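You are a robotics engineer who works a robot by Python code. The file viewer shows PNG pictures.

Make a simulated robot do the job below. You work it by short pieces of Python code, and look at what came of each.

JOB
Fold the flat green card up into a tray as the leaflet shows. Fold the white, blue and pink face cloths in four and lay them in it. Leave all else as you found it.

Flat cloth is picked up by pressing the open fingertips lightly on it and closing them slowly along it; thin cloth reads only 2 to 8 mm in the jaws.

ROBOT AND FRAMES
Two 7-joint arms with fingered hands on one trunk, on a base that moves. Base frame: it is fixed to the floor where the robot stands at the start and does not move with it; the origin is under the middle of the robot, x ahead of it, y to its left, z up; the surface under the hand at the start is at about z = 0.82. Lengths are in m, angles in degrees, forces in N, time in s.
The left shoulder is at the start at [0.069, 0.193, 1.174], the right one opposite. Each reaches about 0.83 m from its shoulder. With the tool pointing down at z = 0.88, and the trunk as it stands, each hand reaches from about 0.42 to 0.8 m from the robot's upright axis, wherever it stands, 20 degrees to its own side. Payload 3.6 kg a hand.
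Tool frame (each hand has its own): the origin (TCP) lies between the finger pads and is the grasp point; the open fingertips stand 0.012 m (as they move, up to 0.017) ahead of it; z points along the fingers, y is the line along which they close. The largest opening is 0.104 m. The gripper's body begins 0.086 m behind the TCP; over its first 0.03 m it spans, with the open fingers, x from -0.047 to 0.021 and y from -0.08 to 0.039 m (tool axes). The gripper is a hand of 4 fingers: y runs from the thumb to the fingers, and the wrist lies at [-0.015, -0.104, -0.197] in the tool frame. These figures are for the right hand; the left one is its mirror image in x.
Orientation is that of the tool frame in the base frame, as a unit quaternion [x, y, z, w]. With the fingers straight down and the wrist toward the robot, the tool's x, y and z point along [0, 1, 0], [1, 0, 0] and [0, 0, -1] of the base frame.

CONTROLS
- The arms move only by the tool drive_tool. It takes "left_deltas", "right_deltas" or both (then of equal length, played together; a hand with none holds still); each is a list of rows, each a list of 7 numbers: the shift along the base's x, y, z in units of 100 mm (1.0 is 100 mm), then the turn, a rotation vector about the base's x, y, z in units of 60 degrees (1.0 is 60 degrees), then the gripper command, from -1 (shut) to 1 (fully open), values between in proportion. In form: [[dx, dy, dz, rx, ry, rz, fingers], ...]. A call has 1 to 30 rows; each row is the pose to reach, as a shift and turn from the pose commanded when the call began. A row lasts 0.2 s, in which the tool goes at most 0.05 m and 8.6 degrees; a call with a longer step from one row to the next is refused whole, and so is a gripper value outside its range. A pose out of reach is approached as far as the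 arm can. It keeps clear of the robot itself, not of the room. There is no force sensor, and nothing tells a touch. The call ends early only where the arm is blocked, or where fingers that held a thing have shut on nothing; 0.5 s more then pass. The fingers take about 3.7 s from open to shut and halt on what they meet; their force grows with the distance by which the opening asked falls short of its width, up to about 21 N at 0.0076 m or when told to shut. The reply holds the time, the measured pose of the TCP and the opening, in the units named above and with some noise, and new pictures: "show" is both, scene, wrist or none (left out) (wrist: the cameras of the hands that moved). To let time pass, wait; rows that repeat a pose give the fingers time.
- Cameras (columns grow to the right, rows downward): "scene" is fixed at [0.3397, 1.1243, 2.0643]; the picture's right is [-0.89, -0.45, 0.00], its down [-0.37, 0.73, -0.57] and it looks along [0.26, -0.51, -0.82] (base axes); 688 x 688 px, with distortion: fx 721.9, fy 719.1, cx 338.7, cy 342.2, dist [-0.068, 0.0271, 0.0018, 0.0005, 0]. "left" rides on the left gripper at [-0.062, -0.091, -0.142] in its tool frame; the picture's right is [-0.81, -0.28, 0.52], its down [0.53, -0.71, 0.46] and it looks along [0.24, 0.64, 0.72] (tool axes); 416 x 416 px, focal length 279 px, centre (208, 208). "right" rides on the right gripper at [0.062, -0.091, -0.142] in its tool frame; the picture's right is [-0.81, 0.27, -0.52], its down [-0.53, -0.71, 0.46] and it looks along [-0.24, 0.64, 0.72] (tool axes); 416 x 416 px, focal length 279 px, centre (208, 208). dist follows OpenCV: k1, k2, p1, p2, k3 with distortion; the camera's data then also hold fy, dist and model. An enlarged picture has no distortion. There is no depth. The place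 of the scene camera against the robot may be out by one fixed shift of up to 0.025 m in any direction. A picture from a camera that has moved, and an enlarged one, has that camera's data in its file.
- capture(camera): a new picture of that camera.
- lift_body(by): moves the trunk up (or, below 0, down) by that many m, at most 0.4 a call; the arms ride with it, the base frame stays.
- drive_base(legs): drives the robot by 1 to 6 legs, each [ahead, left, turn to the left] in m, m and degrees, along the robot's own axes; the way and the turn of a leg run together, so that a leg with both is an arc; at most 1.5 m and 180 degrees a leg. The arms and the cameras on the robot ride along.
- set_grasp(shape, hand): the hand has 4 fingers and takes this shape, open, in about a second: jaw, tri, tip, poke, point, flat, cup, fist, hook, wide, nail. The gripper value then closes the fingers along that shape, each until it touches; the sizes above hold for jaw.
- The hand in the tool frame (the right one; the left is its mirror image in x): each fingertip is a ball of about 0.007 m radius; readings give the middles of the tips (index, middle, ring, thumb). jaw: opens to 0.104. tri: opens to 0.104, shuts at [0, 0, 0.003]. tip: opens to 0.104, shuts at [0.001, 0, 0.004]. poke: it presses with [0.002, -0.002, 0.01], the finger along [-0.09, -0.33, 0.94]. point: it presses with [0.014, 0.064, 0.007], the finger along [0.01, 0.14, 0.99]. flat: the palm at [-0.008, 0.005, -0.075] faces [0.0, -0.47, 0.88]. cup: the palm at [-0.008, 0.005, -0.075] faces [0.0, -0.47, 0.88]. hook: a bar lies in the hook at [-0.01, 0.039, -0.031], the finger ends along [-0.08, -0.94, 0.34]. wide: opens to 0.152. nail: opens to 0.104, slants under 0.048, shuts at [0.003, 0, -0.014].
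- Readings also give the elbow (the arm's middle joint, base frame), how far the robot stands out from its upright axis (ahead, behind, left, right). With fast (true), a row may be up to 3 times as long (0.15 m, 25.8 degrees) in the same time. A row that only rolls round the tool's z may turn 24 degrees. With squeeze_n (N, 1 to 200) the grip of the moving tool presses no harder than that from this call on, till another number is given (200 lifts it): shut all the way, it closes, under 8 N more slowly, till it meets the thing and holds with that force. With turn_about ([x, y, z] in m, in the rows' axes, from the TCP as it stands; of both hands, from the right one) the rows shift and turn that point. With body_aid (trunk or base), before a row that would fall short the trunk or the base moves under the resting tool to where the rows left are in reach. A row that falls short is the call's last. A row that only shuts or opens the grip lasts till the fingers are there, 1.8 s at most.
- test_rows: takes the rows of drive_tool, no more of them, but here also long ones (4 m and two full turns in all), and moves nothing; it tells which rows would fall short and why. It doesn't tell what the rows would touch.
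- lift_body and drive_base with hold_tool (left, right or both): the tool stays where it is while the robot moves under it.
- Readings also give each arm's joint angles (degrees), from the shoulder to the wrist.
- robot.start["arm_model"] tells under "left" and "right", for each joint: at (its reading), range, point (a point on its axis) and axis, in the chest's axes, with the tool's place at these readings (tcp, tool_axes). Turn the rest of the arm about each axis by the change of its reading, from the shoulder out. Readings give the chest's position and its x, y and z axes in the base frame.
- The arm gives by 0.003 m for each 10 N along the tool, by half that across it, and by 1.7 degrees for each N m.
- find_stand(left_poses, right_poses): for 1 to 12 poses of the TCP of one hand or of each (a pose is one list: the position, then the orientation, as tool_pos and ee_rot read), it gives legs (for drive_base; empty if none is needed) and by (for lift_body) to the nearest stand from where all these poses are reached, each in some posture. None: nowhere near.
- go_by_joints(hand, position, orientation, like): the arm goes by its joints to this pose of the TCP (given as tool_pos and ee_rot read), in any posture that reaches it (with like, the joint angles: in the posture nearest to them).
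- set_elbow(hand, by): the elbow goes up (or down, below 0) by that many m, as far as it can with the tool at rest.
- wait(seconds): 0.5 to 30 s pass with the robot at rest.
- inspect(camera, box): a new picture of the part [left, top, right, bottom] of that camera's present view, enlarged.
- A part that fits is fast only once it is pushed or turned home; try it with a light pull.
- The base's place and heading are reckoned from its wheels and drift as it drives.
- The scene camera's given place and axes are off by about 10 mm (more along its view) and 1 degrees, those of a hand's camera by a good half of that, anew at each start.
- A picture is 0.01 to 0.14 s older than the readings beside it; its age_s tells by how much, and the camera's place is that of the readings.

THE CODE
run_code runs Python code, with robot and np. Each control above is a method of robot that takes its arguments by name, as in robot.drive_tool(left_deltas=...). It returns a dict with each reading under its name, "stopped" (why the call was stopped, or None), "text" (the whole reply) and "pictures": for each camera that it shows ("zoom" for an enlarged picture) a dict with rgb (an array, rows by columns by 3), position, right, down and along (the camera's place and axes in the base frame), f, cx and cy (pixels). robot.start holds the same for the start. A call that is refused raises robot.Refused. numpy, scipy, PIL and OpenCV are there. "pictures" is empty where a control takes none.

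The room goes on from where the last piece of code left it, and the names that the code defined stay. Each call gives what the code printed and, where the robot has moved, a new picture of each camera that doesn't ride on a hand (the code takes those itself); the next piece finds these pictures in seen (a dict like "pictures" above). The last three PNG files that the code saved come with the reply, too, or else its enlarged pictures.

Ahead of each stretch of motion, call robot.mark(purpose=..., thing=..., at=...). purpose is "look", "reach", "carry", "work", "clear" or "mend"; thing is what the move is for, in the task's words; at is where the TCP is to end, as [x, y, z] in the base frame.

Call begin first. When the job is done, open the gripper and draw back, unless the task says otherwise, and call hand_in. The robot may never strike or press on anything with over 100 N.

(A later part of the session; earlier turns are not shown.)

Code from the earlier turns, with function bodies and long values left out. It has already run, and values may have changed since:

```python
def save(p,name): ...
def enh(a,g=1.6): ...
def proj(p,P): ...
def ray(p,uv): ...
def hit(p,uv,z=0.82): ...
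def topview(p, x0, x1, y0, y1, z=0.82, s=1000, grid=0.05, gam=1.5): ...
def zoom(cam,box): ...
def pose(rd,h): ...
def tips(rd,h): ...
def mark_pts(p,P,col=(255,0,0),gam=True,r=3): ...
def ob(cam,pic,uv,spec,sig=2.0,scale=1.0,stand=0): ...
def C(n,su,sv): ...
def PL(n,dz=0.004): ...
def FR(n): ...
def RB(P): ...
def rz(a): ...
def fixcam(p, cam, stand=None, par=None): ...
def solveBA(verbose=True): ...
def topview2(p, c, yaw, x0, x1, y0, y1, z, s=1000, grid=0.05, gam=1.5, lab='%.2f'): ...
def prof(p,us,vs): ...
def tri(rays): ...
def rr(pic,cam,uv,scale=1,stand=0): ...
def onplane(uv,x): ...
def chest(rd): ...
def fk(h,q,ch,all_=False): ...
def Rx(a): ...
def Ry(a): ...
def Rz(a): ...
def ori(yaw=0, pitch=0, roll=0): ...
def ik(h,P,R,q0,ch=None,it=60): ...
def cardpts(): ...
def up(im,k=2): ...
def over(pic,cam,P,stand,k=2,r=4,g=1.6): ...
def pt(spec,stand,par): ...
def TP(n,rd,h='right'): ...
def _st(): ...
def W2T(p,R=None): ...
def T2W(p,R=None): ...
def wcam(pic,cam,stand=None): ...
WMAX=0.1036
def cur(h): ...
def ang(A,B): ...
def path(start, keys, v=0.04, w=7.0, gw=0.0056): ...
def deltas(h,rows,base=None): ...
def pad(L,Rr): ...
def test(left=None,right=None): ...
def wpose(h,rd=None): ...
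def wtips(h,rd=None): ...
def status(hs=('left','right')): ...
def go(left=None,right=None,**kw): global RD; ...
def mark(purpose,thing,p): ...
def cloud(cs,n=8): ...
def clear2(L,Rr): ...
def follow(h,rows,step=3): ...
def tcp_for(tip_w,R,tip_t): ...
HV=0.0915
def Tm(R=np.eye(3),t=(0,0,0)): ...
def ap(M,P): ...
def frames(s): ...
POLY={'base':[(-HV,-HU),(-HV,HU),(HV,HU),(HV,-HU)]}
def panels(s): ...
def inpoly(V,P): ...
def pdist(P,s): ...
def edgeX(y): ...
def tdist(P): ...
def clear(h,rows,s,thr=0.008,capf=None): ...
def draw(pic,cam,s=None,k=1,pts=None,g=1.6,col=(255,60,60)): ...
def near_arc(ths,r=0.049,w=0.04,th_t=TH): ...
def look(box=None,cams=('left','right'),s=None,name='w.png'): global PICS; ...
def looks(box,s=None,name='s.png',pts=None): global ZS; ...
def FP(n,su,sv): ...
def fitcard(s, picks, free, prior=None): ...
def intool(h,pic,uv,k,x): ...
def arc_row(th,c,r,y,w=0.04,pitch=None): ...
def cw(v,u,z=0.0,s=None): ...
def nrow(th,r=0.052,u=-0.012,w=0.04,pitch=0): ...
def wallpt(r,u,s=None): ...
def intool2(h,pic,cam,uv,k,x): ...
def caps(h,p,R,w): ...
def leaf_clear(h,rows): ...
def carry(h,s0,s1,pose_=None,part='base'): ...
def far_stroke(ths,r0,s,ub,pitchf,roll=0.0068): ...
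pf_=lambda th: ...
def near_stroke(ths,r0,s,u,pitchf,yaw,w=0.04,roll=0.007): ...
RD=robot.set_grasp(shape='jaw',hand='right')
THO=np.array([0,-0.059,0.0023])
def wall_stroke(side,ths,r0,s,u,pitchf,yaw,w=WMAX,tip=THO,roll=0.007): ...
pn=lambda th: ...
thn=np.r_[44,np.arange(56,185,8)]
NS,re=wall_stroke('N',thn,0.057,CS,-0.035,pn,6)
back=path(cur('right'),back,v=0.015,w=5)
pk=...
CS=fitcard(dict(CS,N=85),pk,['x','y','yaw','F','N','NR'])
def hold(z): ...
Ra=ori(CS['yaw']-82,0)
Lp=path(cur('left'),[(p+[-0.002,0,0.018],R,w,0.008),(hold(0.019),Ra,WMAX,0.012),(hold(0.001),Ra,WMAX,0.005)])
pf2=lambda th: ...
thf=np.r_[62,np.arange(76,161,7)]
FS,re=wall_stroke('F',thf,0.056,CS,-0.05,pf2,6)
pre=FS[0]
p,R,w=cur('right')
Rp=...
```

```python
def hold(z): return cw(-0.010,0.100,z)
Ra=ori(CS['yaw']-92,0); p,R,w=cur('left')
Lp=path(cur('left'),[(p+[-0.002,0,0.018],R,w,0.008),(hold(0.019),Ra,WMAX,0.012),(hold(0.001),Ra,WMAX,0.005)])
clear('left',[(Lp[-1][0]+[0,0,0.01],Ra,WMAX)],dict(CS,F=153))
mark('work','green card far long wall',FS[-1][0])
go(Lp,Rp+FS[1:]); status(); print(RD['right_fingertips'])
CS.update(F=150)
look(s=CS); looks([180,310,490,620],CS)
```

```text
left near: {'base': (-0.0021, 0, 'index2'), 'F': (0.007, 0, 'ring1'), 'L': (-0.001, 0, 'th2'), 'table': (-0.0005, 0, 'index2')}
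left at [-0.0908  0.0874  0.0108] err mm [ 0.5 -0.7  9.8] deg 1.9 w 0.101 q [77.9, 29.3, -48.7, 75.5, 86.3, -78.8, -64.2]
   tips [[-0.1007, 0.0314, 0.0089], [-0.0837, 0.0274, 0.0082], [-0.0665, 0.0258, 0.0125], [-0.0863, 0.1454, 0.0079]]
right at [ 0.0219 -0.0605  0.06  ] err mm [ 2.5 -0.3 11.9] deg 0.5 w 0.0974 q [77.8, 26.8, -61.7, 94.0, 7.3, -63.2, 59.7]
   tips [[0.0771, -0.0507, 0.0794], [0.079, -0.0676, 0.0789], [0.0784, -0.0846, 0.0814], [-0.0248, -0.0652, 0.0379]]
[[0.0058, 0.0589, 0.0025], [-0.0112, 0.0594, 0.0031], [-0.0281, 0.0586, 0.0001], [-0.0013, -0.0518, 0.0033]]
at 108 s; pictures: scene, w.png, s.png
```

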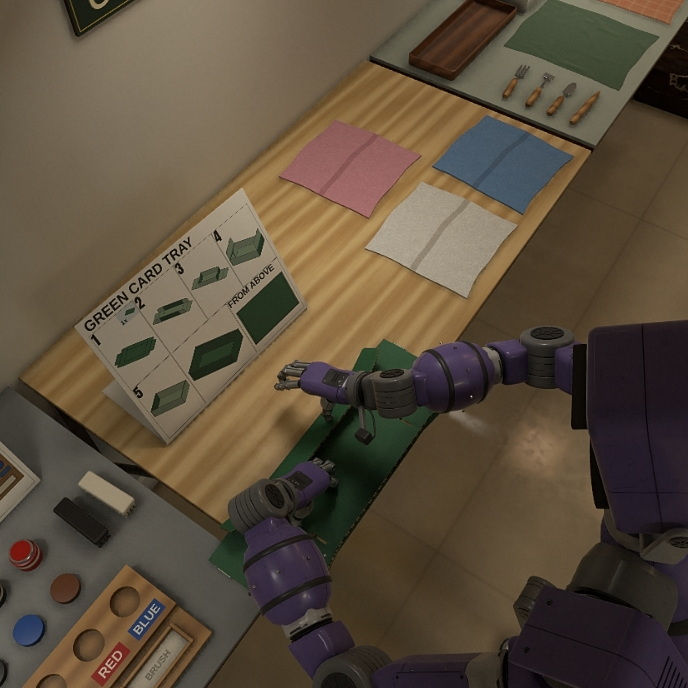

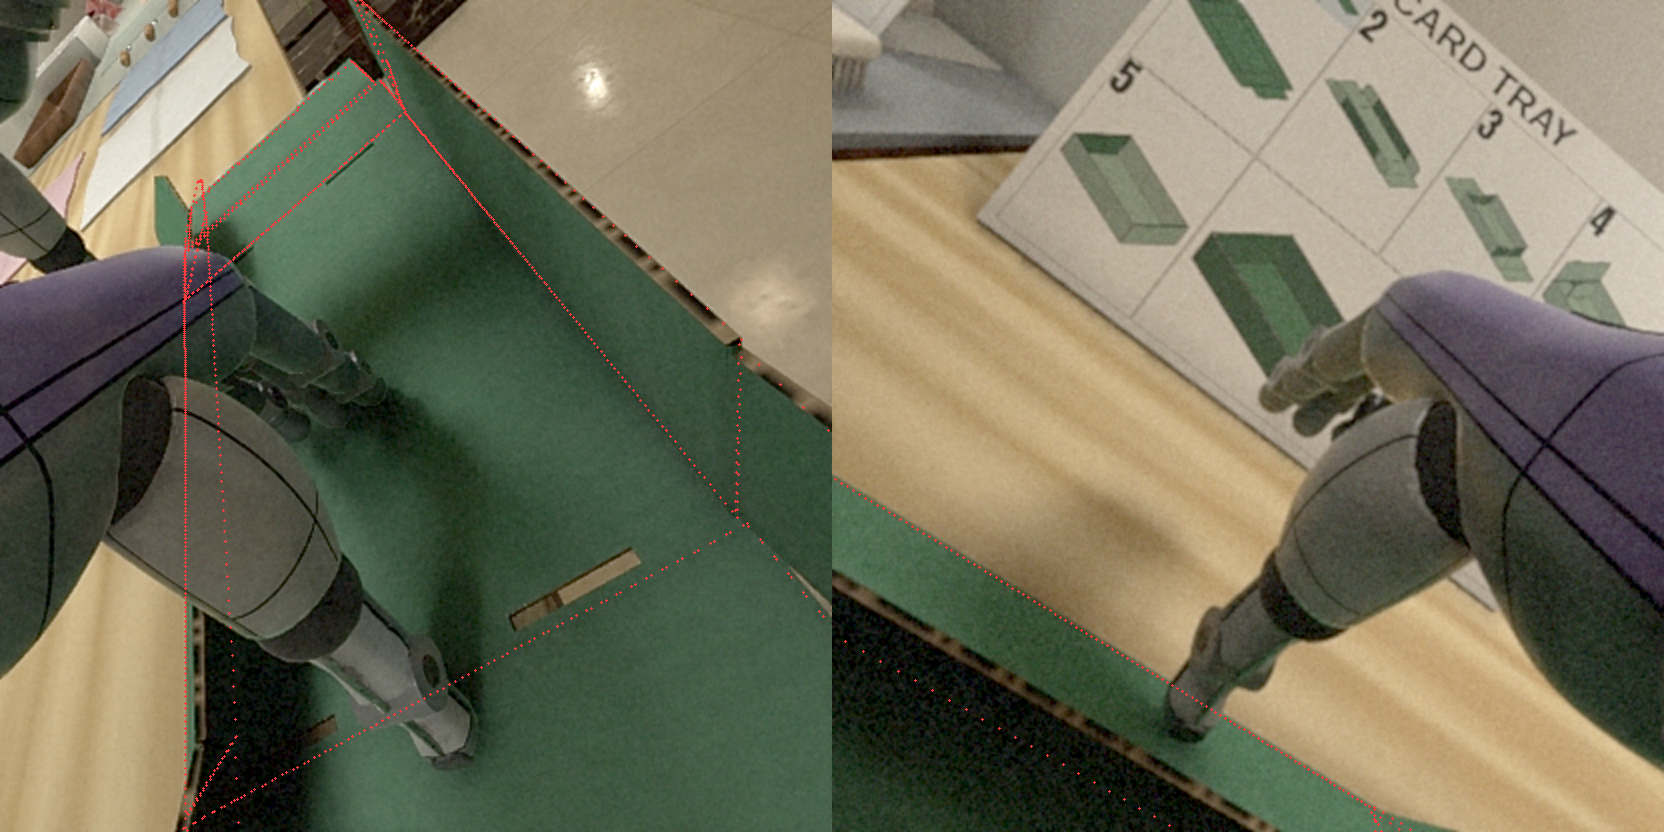

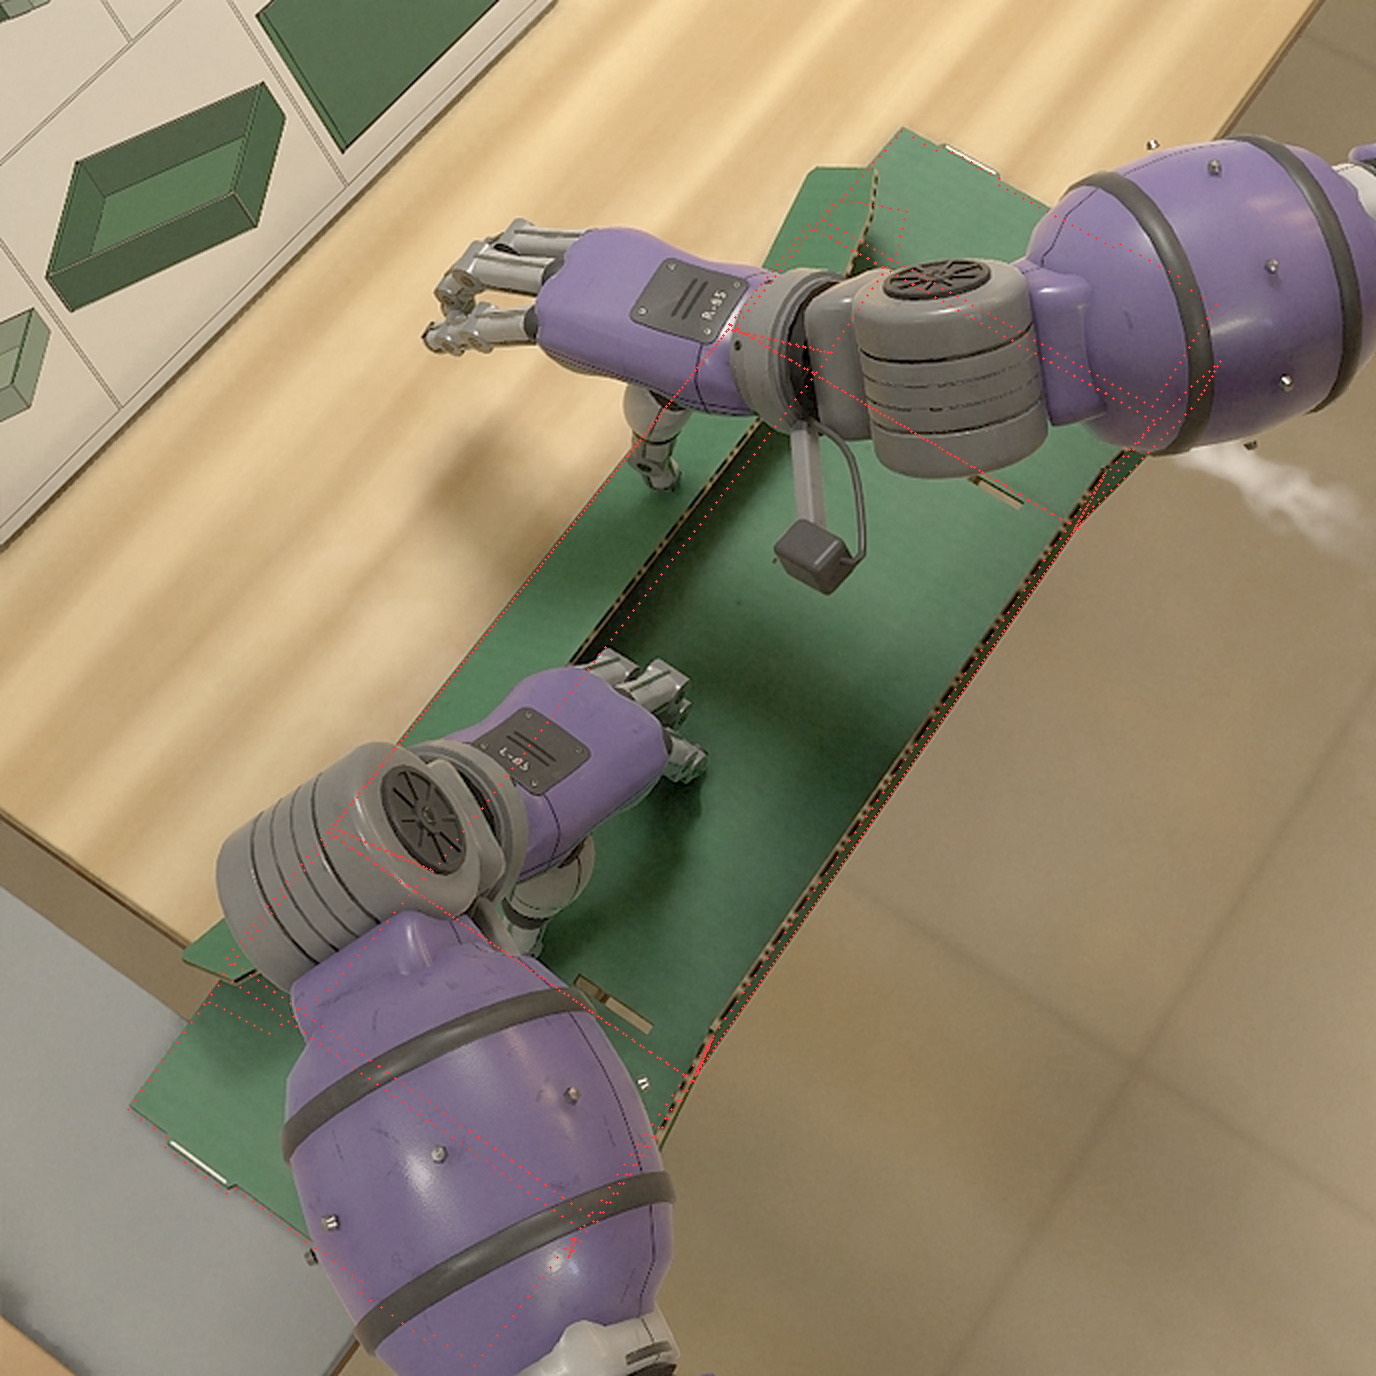

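```python
back=[FS[i] for i in(11,9,7,5,3,1,0)]
back=path(cur('right'),back,v=0.015,w=5)
pe=(tcp_for(cw(0.148,-0.12,0.05),ori(4,22),THO),ori(4,22),WMAX)
back+=path(back[-1],[pe],v=0.025); leaf_clear('right',back)
mark('reach','green card far right ear',back[-1][0])
go(None,back); status(['right'])
CS.update(F=78)
look(s=CS); looks([180,310,490,620],CS)
```

```text
leaflet clearance 0.05
right at [ 0.1132 -0.1341  0.074 ] err mm [ 0.5 -0.5 -0.2] deg 0.1 w 0.0964 q [86.7, 26.6, -60.3, 70.9, 20.6, -46.1, 47.0]
   tips [[0.1682, -0.1244, 0.0937], [0.1701, -0.1413, 0.0933], [0.1705, -0.1579, 0.0961], [0.0577, -0.1382, 0.0509]]
at 111 s; pictures: scene, w.png, s.png
```

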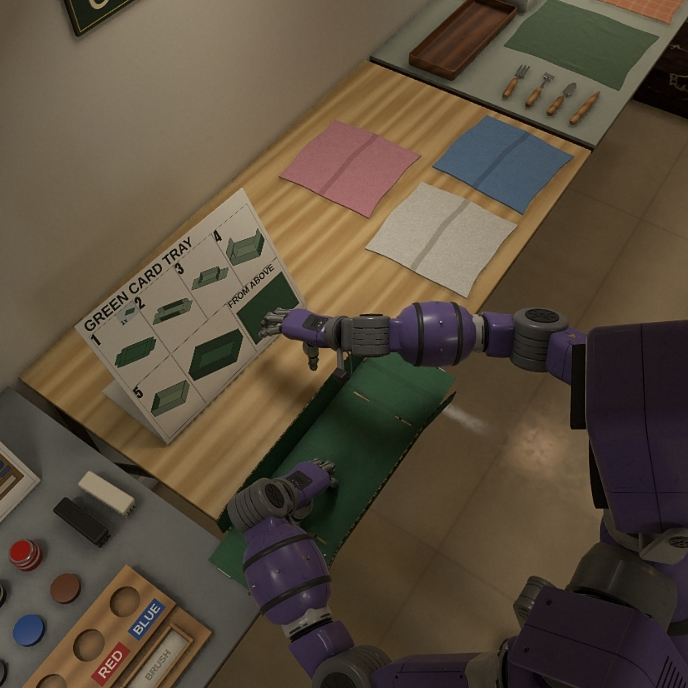

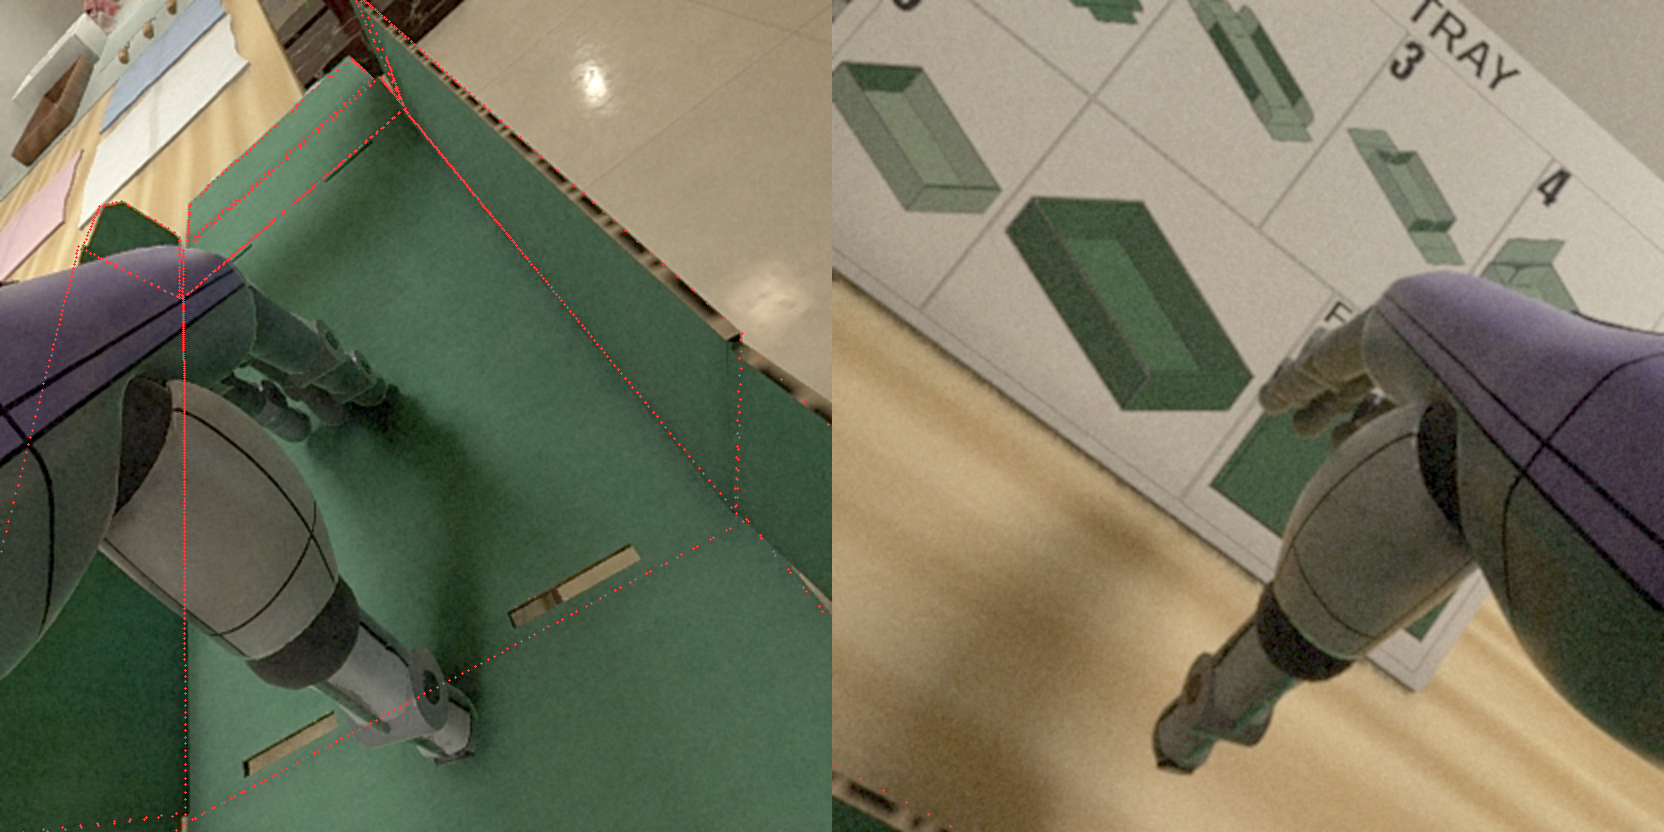

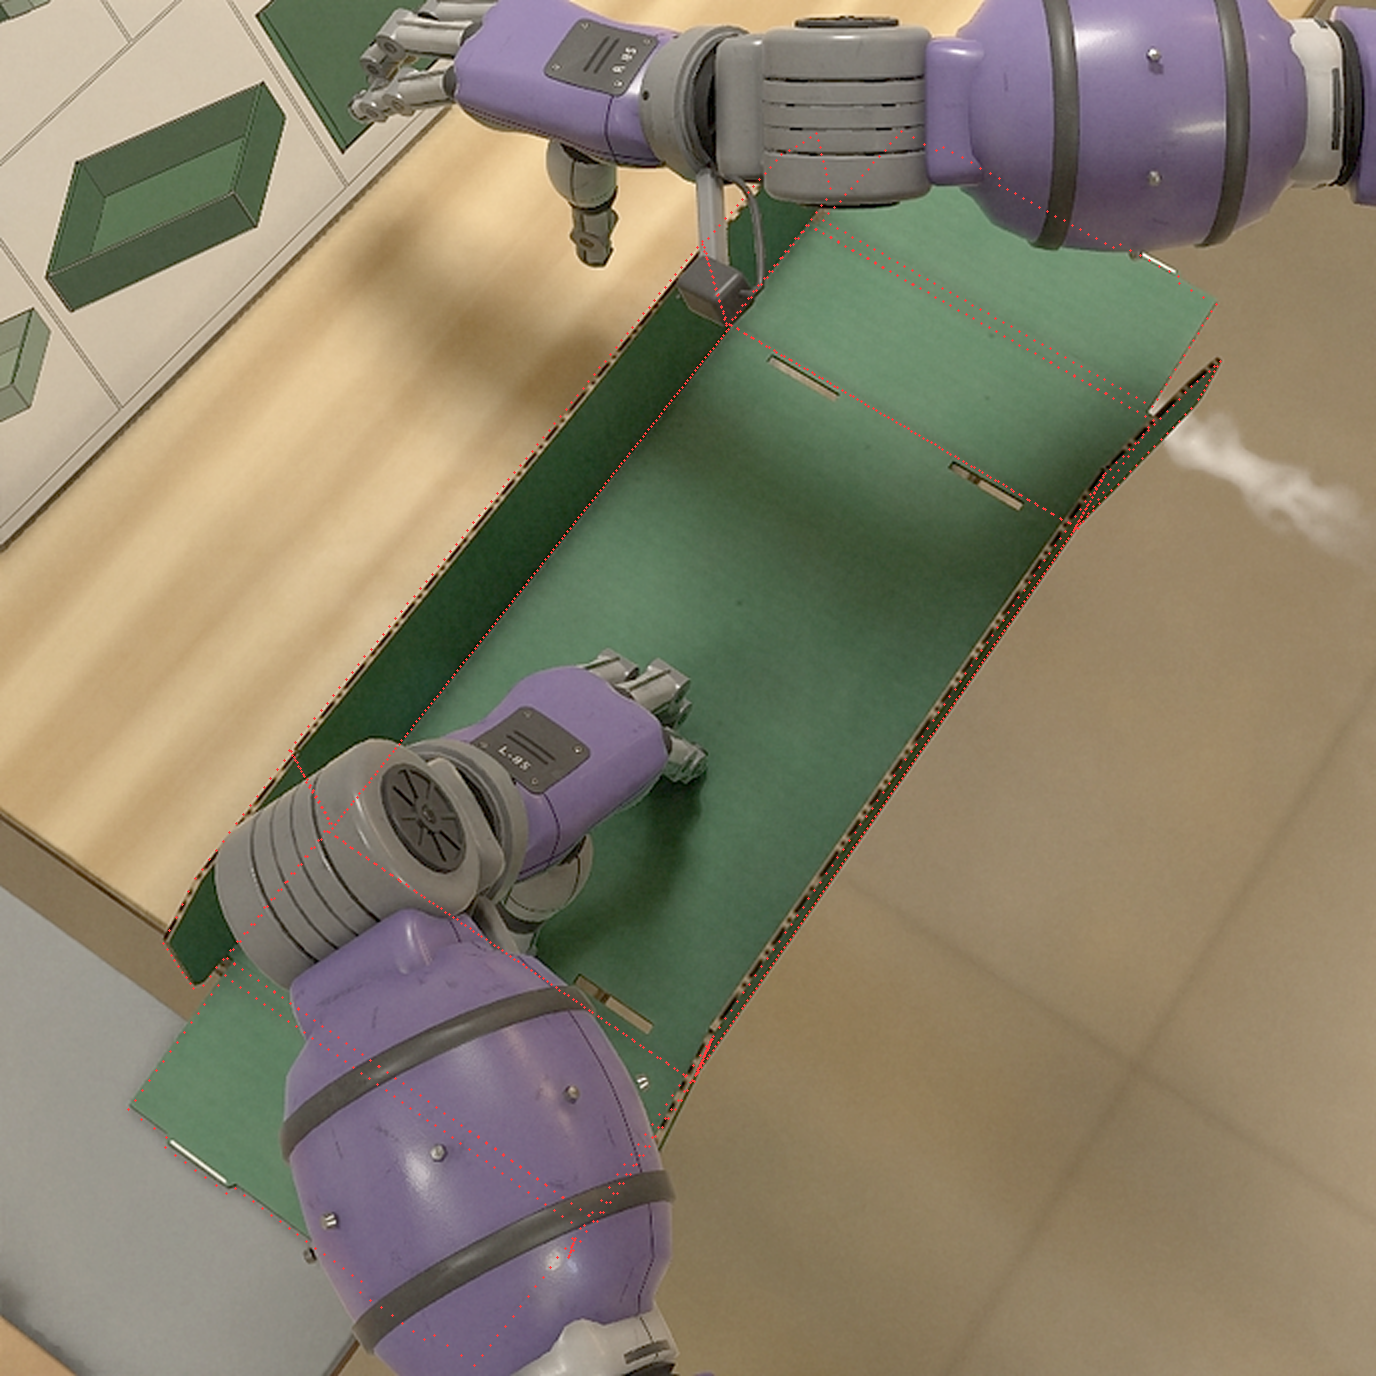

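```python
CS.update(F=79,N=83,NR=-8)
def ear_stroke(n,eps,s,Rf_,b0=0.070,a=0.042,roll=0.007):
    sv=1 if n[0]=='F' else -1; su=1 if n[1]=='L' else -1; rows=[]
    for e in eps:
        b=b0-roll*np.radians(max(e,0)); P=ap(frames(dict(s,**{n:e}))[n],[sv*a,su*b,-0.0088]); R=Rf_(e)
        rows.append((tcp_for(P,R,THO),R,WMAX))
    return rows
Re=ori(4,22); eps=np.r_[-14,np.arange(0,155,11)]; print(eps)
E1=ear_stroke('FR',eps,CS,lambda e:Re)
Rp=path(cur('right'),[(E1[0][0]+[0.008,0.025,0.002],Re,WMAX),E1[0]],v=0.025)
clear('right',Rp,CS); clear('right',E1[1:],[dict(CS,FR=e) for e in eps[1:]]); clear2(None,E1); leaf_clear('right',Rp+E1); test(None,Rp+E1)
print([ (r_[0]+r_[1]@THO).round(3).tolist() for r_ in E1[::3]])
```

```text
[-14   0  11  22  33  44  55  66  77  88  99 110 121 132 143 154]
right near: {}
right near: {'FR': (-0.0037, 0, 'th2')}
hand-hand clearance (0.116, 15, 'palm1', 'cam')
leaflet clearance 0.051
test 20 rows: every row is in reach
right fingertips at the last pose, as now bent (base frame): [[0.785, 0.517, 0.914], [0.785, 0.5, 0.912], [0.783, 0.483, 0.915], [0.674, 0.514, 0.87]]
[[0.032, -0.227, 0.037], [-0.009, -0.225, 0.045], [-0.038, -0.202, 0.051], [-0.049, -0.169, 0.053], [-0.04, -0.138, 0.052], [-0.019, -0.117, 0.048]]
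at 113 s; pictures: scene
```

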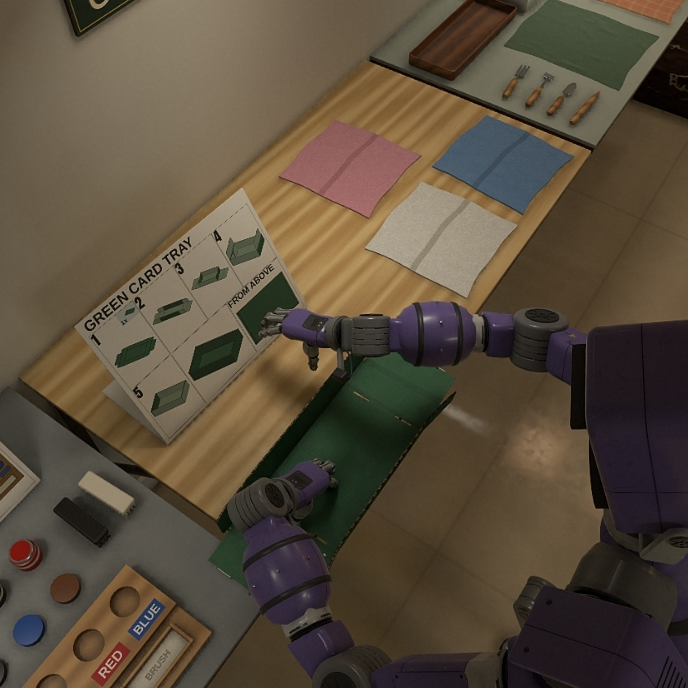

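```python
def tipT(w): return np.array([0,-(0.0075+w/2),0.003])
def tipI(w,h): return np.array([0.006 if h=='right' else -0.006,0.0075+w/2,0.004])
def ear_stroke(n,eps,s,h,b0=0.068,a=0.042,roll=0.006,wall=87):
    sv=1 if n[0]=='F' else -1; su=1 if n[1]=='L' else -1; rows=[]; R=ori(s['yaw'],0); Rb=Rz(-s['yaw'])
    for e in eps:
        b=b0-roll*np.radians(max(e,0)); t=dict(s,**{n:e}); t[n[0]]=np.interp(e,[80,115],[s[n[0]],wall])
        P=ap(frames(t)[n],[sv*a,su*b,-0.0088]); v=sv*(Rb@(P-[s['x'],s['y'],0]))[0]
        vb=HV+P[2]/np.tan(np.radians(t[n[0]]))+0.0085+np.interp(e,[80,110],[0.006,0])
        w=float(np.clip(vb-v-0.015,0.01,0.1)) if e>=77 else None
        rows.append([P,R,w])
    w0=[r_[2] for r_ in rows if r_[2] is not None][0]
    return [(tcp_for(P,R,tipT(w or w0) if sv>0 else tipI(w or w0,h)),R,w or w0) for P,R,w in rows]
eps=np.r_[-20,np.arange(0,100,11),107,115,122,129,136,143,149]
E1=ear_stroke('FR',eps,CS,'right'); print([round(r_[2],3) for r_ in E1])
Rp=path(cur('right'),[(E1[0][0]+[0.012,0.022,0.012],ori(0,8),0.072),E1[0]],v=0.025)
sts=[dict(CS,FR=e,F=np.interp(e,[80,115],[CS['F'],87])) for e in eps]
clear('right',Rp,CS); clear('right',E1[1:],sts[1:]); clear2(None,E1); leaf_clear('right',Rp+E1); test(None,Rp+E1)
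for i in(1,5,8,10,13,17): clear('right',[E1[i]],sts[i],0.004)
```

```text
[0.057, 0.057, 0.057, 0.057, 0.057, 0.057, 0.057, 0.057, 0.057, 0.057, 0.054, 0.051, 0.048, 0.045, 0.041, 0.037, 0.033, 0.028]
right near: {}
right near: {'FR': (-0.0066, 0, 'th2'), 'F': (0.0001, 16, 'ring2')}
hand-hand clearance (0.123, 17, 'palm1', 'cam')
leaflet clearance 0.05
test 27 rows: every row is in reach
right fingertips at the last pose, as now bent (base frame): [[0.745, 0.509, 0.867], [0.743, 0.492, 0.865], [0.741, 0.475, 0.869], [0.627, 0.519, 0.868]]
right near: {'FR': (-0.0066, 0, 'th2')}
right near: {'FR': (-0.0046, 0, 'th2')}
right near: {'FR': (-0.0011, 0, 'th2')}
right near: {'F': (0.0025, 0, 'index2'), 'FR': (0.0005, 0, 'th2')}
right near: {'F': (0.0003, 0, 'index2'), 'FR': (0.0005, 0, 'th2')}
right near: {'F': (0.0001, 0, 'ring2'), 'FR': (0.0005, 0, 'th2')}
at 115 s; pictures: scene
```

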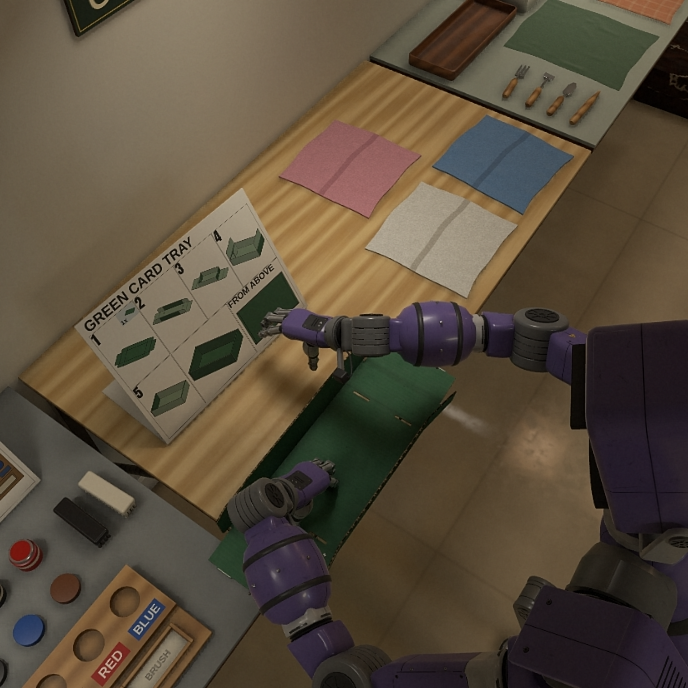

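```python
mark('work','green card far right ear',E1[-1][0])
go(None,Rp+E1[1:]); status(['right'])
CS.update(FR=145,F=86)
look(s=CS); looks([260,300,470,510],CS)
```

```text
right at [-0.0075 -0.1201  0.0465] err mm [ 0.2 -0.8 -1. ] deg 0.3 w 0.0254 q [85.7, 31.7, -63.1, 90.5, 33.5, -75.3, 54.2]
   tips [[0.0094, -0.1146, 0.0431], [0.0108, -0.1315, 0.0434], [0.0142, -0.1485, 0.0467], [-0.0174, -0.1196, 0.0469]]
at 122 s; pictures: scene, w.png, s.png
```

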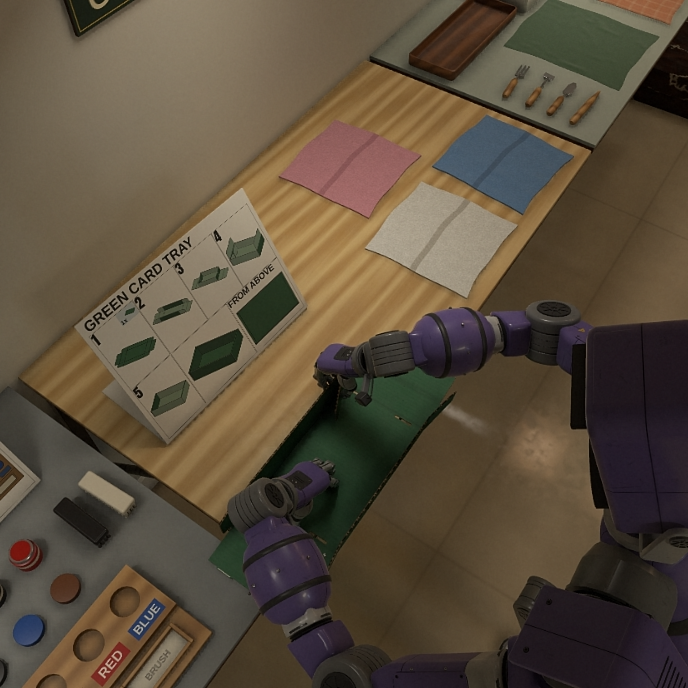

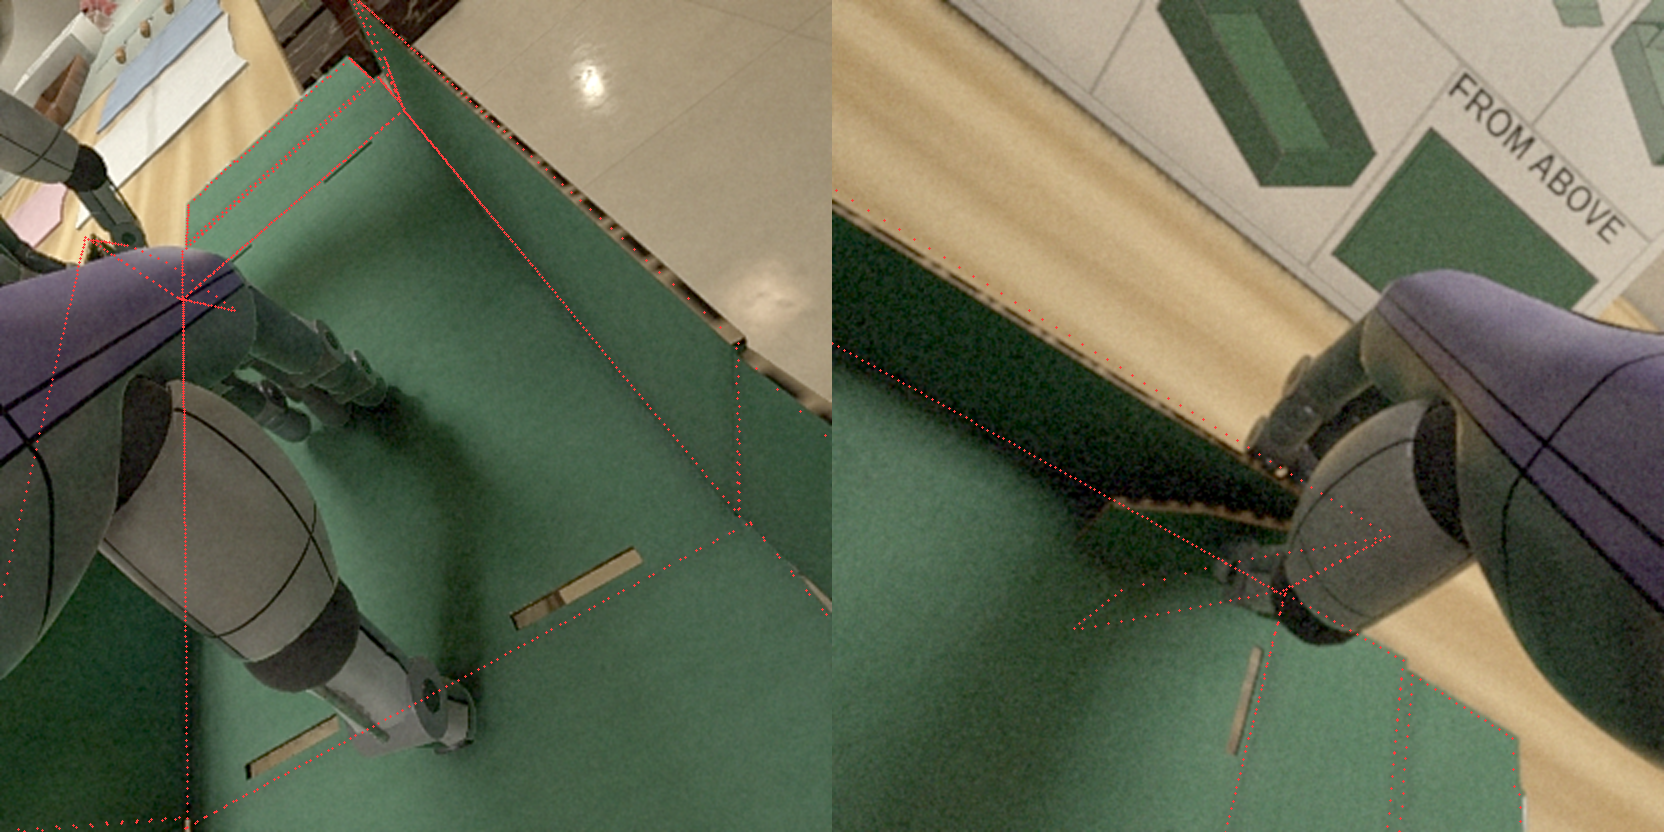

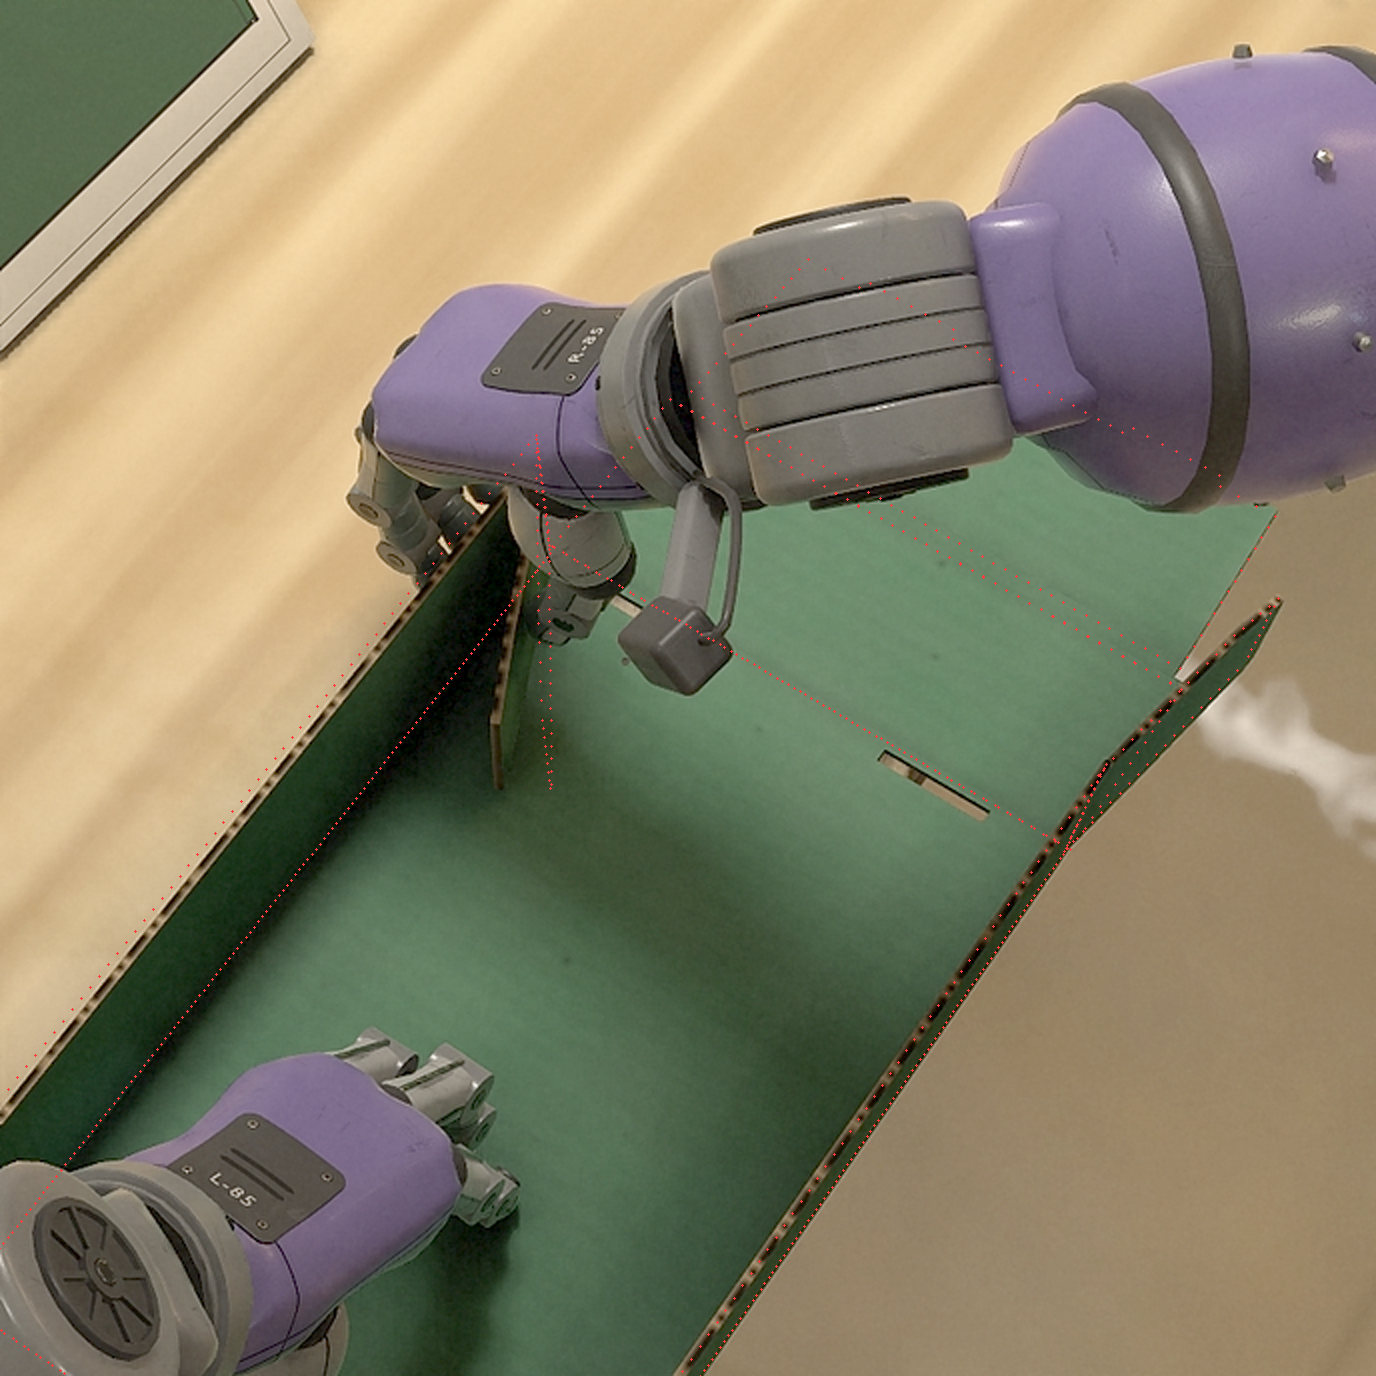

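```python
CS.update(F=82,FR=80)
eps2=np.r_[-30,-10,np.arange(4,100,11),107,115,122,129,136,143,148]
E2=ear_stroke('NR',eps2,CS,'right',b0=0.060); print([round(r_[2],3) for r_ in E2])
rev=[E1[i] for i in(15,13,11,9,7)]
pre=E2[0]
Rp=path(cur('right'),rev,v=0.02); 
Rp+=path(Rp[-1],[(rev[-1][0]+[-0.03,-0.03,0.03],ori(-2,0),0.057),(pre[0]+[0.06,0,0.052],ori(-2,5),pre[2]),(pre[0]+[0.003,0,0.04],ori(-2,3),pre[2]),(*pre,0.02)])
sts=[dict(CS,NR=e,N=np.interp(e,[80,115],[CS['N'],87])) for e in eps2]
clear('right',Rp[8:],CS); clear('right',E2[1:],sts[1:]); clear2(None,E2); test(None,Rp+E2); follow('right',Rp+E2,5)
for i in(1,5,8,10,13,17): clear('right',[E2[i]],sts[i],0.004)
```

```text
[0.049, 0.049, 0.049, 0.049, 0.049, 0.049, 0.049, 0.049, 0.049, 0.049, 0.048, 0.044, 0.041, 0.038, 0.035, 0.032, 0.028, 0.025]
right near: {'NR': (0.003, 7, 'mid1')}
right near: {'NR': (-0.0098, 0, 'index1'), 'N': (0.0002, 16, 'th2')}
hand-hand clearance (0.139, 17, 'mid0', 'index1')
test 34 rows: right hand would fall short: row 12, 13, 14, 15 (row 12: joint 4 at its end (1 is at the shoulder); short by 0.043 m and 1.0 degrees; another posture of the arm reaches the last pose; with body_aid the robot looks for a place from which the rows are in reach)
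right fingertips at the last pose, as now bent (base frame): [[0.542, 0.523, 0.866], [0.539, 0.507, 0.866], [0.542, 0.49, 0.87], [0.506, 0.522, 0.867]]
   0 [ 87.  33. -64.  91.  35. -75.  55.] 0.0 40
   5 [ 89.  41. -67.  93.  40. -70.  53.] 0.0 45
   10 [ 85.  63. -67. 128.  38. -76.  67.] 0.0 16
   15 [ 71.  73. -72. 144.  24. -78.  80.] 0.0229 0
   20 [ 74.  69. -67. 137.  32. -75.  72.] 0.0 7
   25 [ 80.  59. -69. 131.  33. -80.  72.] 0.0 13
   30 [ 85.  52. -76. 129.  31. -84.  77.] 0.0 15
   33 [ 87.  50. -79. 130.  31. -86.  80.] 0.0 14
right near: {'NR': (-0.0098, 0, 'index1')}
right near: {'NR': (-0.0082, 0, 'index1')}
right near: {'NR': (-0.0042, 0, 'index1')}
right near: {'NR': (-0.0007, 0, 'index1')}
right near: {'N': (0.0002, 0, 'th2'), 'NR': (0.0005, 0, 'index2')}
right near: {'N': (0.0002, 0, 'th2'), 'NR': (0.0005, 0, 'index2')}
at 124 s; pictures: scene
```

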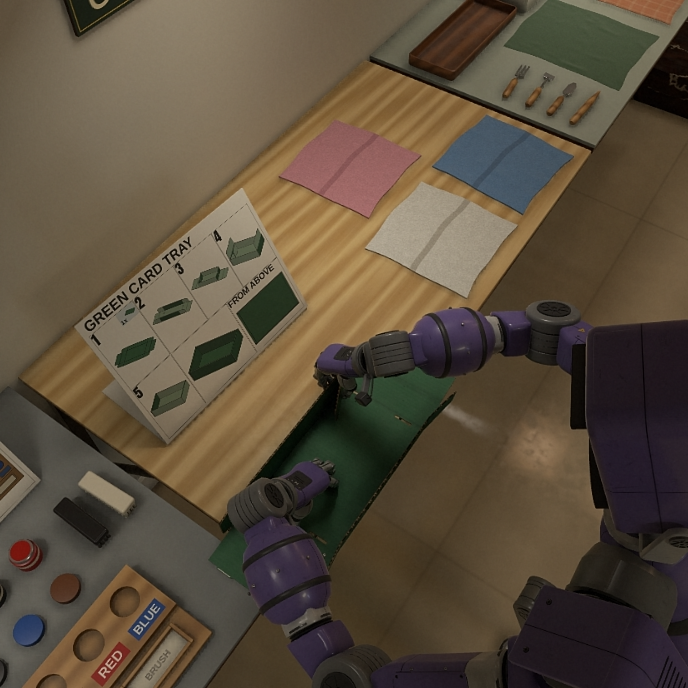

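```python
import inspect as _i
print(CS)
status()
```

```text
{'x': np.float64(-0.08478163503792391), 'y': np.float64(-0.01221979295422141), 'z': 0.0008, 'yaw': np.float64(-1.9842061640908604), 'tilt': 0, 'roll': 0, 'N': 83, 'F': 82, 'NL': 0, 'NR': -8, 'FL': 0, 'FR': 80, 'L': np.float64(-0.37032304191824317), 'Lt': 0, 'Li': 0, 'R': np.float64(-0.5815163520377176), 'Rt': 0, 'Ri': 0}
left at [-0.0903  0.0873  0.0108] err mm [ 1.  -0.8  9.8] deg 1.3 w 0.0927 q [78.1, 29.2, -48.9, 75.5, 86.1, -79.0, -64.1]
   tips [[-0.1003, 0.0313, 0.0085], [-0.0834, 0.0274, 0.0088], [-0.0661, 0.0256, 0.012], [-0.0853, 0.1431, 0.0085]]
right at [-0.0075 -0.1201  0.0465] err mm [ 0.2 -0.8 -1. ] deg 0.3 w 0.0254 q [85.7, 31.7, -63.1, 90.5, 33.5, -75.3, 54.2]
   tips [[0.0094, -0.1146, 0.0431], [0.0108, -0.1315, 0.0434], [0.0142, -0.1485, 0.0467], [-0.0174, -0.1196, 0.0469]]
at 124 s; pictures: none, as the robot has not moved
```

```python
print(POLY)
look(s=dict(CS,FR=157))
looks([180,310,490,620])
```

```text
{'base': [(-0.0915, -0.1475), (-0.0915, 0.1475), (0.0915, 0.1475), (0.0915, -0.1475)], 'N': [(0, -0.1452), (-0.0643, -0.1452), (-0.0643, 0.1452), (0, 0.1452)], 'NL': [(-0.003, 0), (-0.0625, 0), (-0.0585, 0.0617), (-0.0464, 0.0869), (-0.007, 0.0869), (-0.003, 0.083)], 'NR': [(-0.003, 0), (-0.0625, 0), (-0.0585, -0.0617), (-0.0464, -0.0869), (-0.007, -0.0869), (-0.003, -0.083)], 'F': [(0, -0.1452), (0.0643, -0.1452), (0.0643, 0.1452), (0, 0.1452)], 'FL': [(0.003, 0), (0.0625, 0), (0.0585, 0.0617), (0.0464, 0.0869), (0.007, 0.0869), (0.003, 0.083)], 'FR': [(0.003, 0), (0.0625, 0), (0.0585, -0.0617), (0.0464, -0.0869), (0.007, -0.0869), (0.003, -0.083)], 'L': [(-0.0924, 0), (-0.0924, 0.0655), (0.0924, 0.0655), (0.0924, 0)], 'Lt': [(-0.0885, 0), (-0.0885, 0.006), (0.0885, 0.006), (0.0885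, 0)], 'Li': [(-0.0885, 0), (-0.0854, 0.0633), (-0.066, 0.0633), (-0.064, 0.06659999999999999), (-0.033, 0.06659999999999999), (-0.031, 0.0633), (0.031, 0.0633), (0.033, 0.06659999999999999), (0.064, 0.06659999999999999), (0.066, 0.0633), (0.0854, 0.0633), (0.0885, 0)], 'R': [(-0.0924, 0), (-0.0924, -0.0655), (0.0924, -0.0655), (0.0924, 0)], 'Rt': [(-0.0885, 0), (-0.0885, -0.006), (0.0885, -0.006), (0.0885, 0)], 'Ri': [(-0.0885, 0), (-0.0854, -0.0633), (-0.066, -0.0633), (-0.064, -0.06659999999999999), (-0.033, -0.06659999999999999), (-0.031, -0.0633), (0.031, -0.0633), (0.033, -0.06659999999999999), (0.064, -0.06659999999999999), (0.066, -0.0633), (0.0854, -0.0633), (0.0885, 0)]}
at 127 s; pictures: w.png, s.png
```

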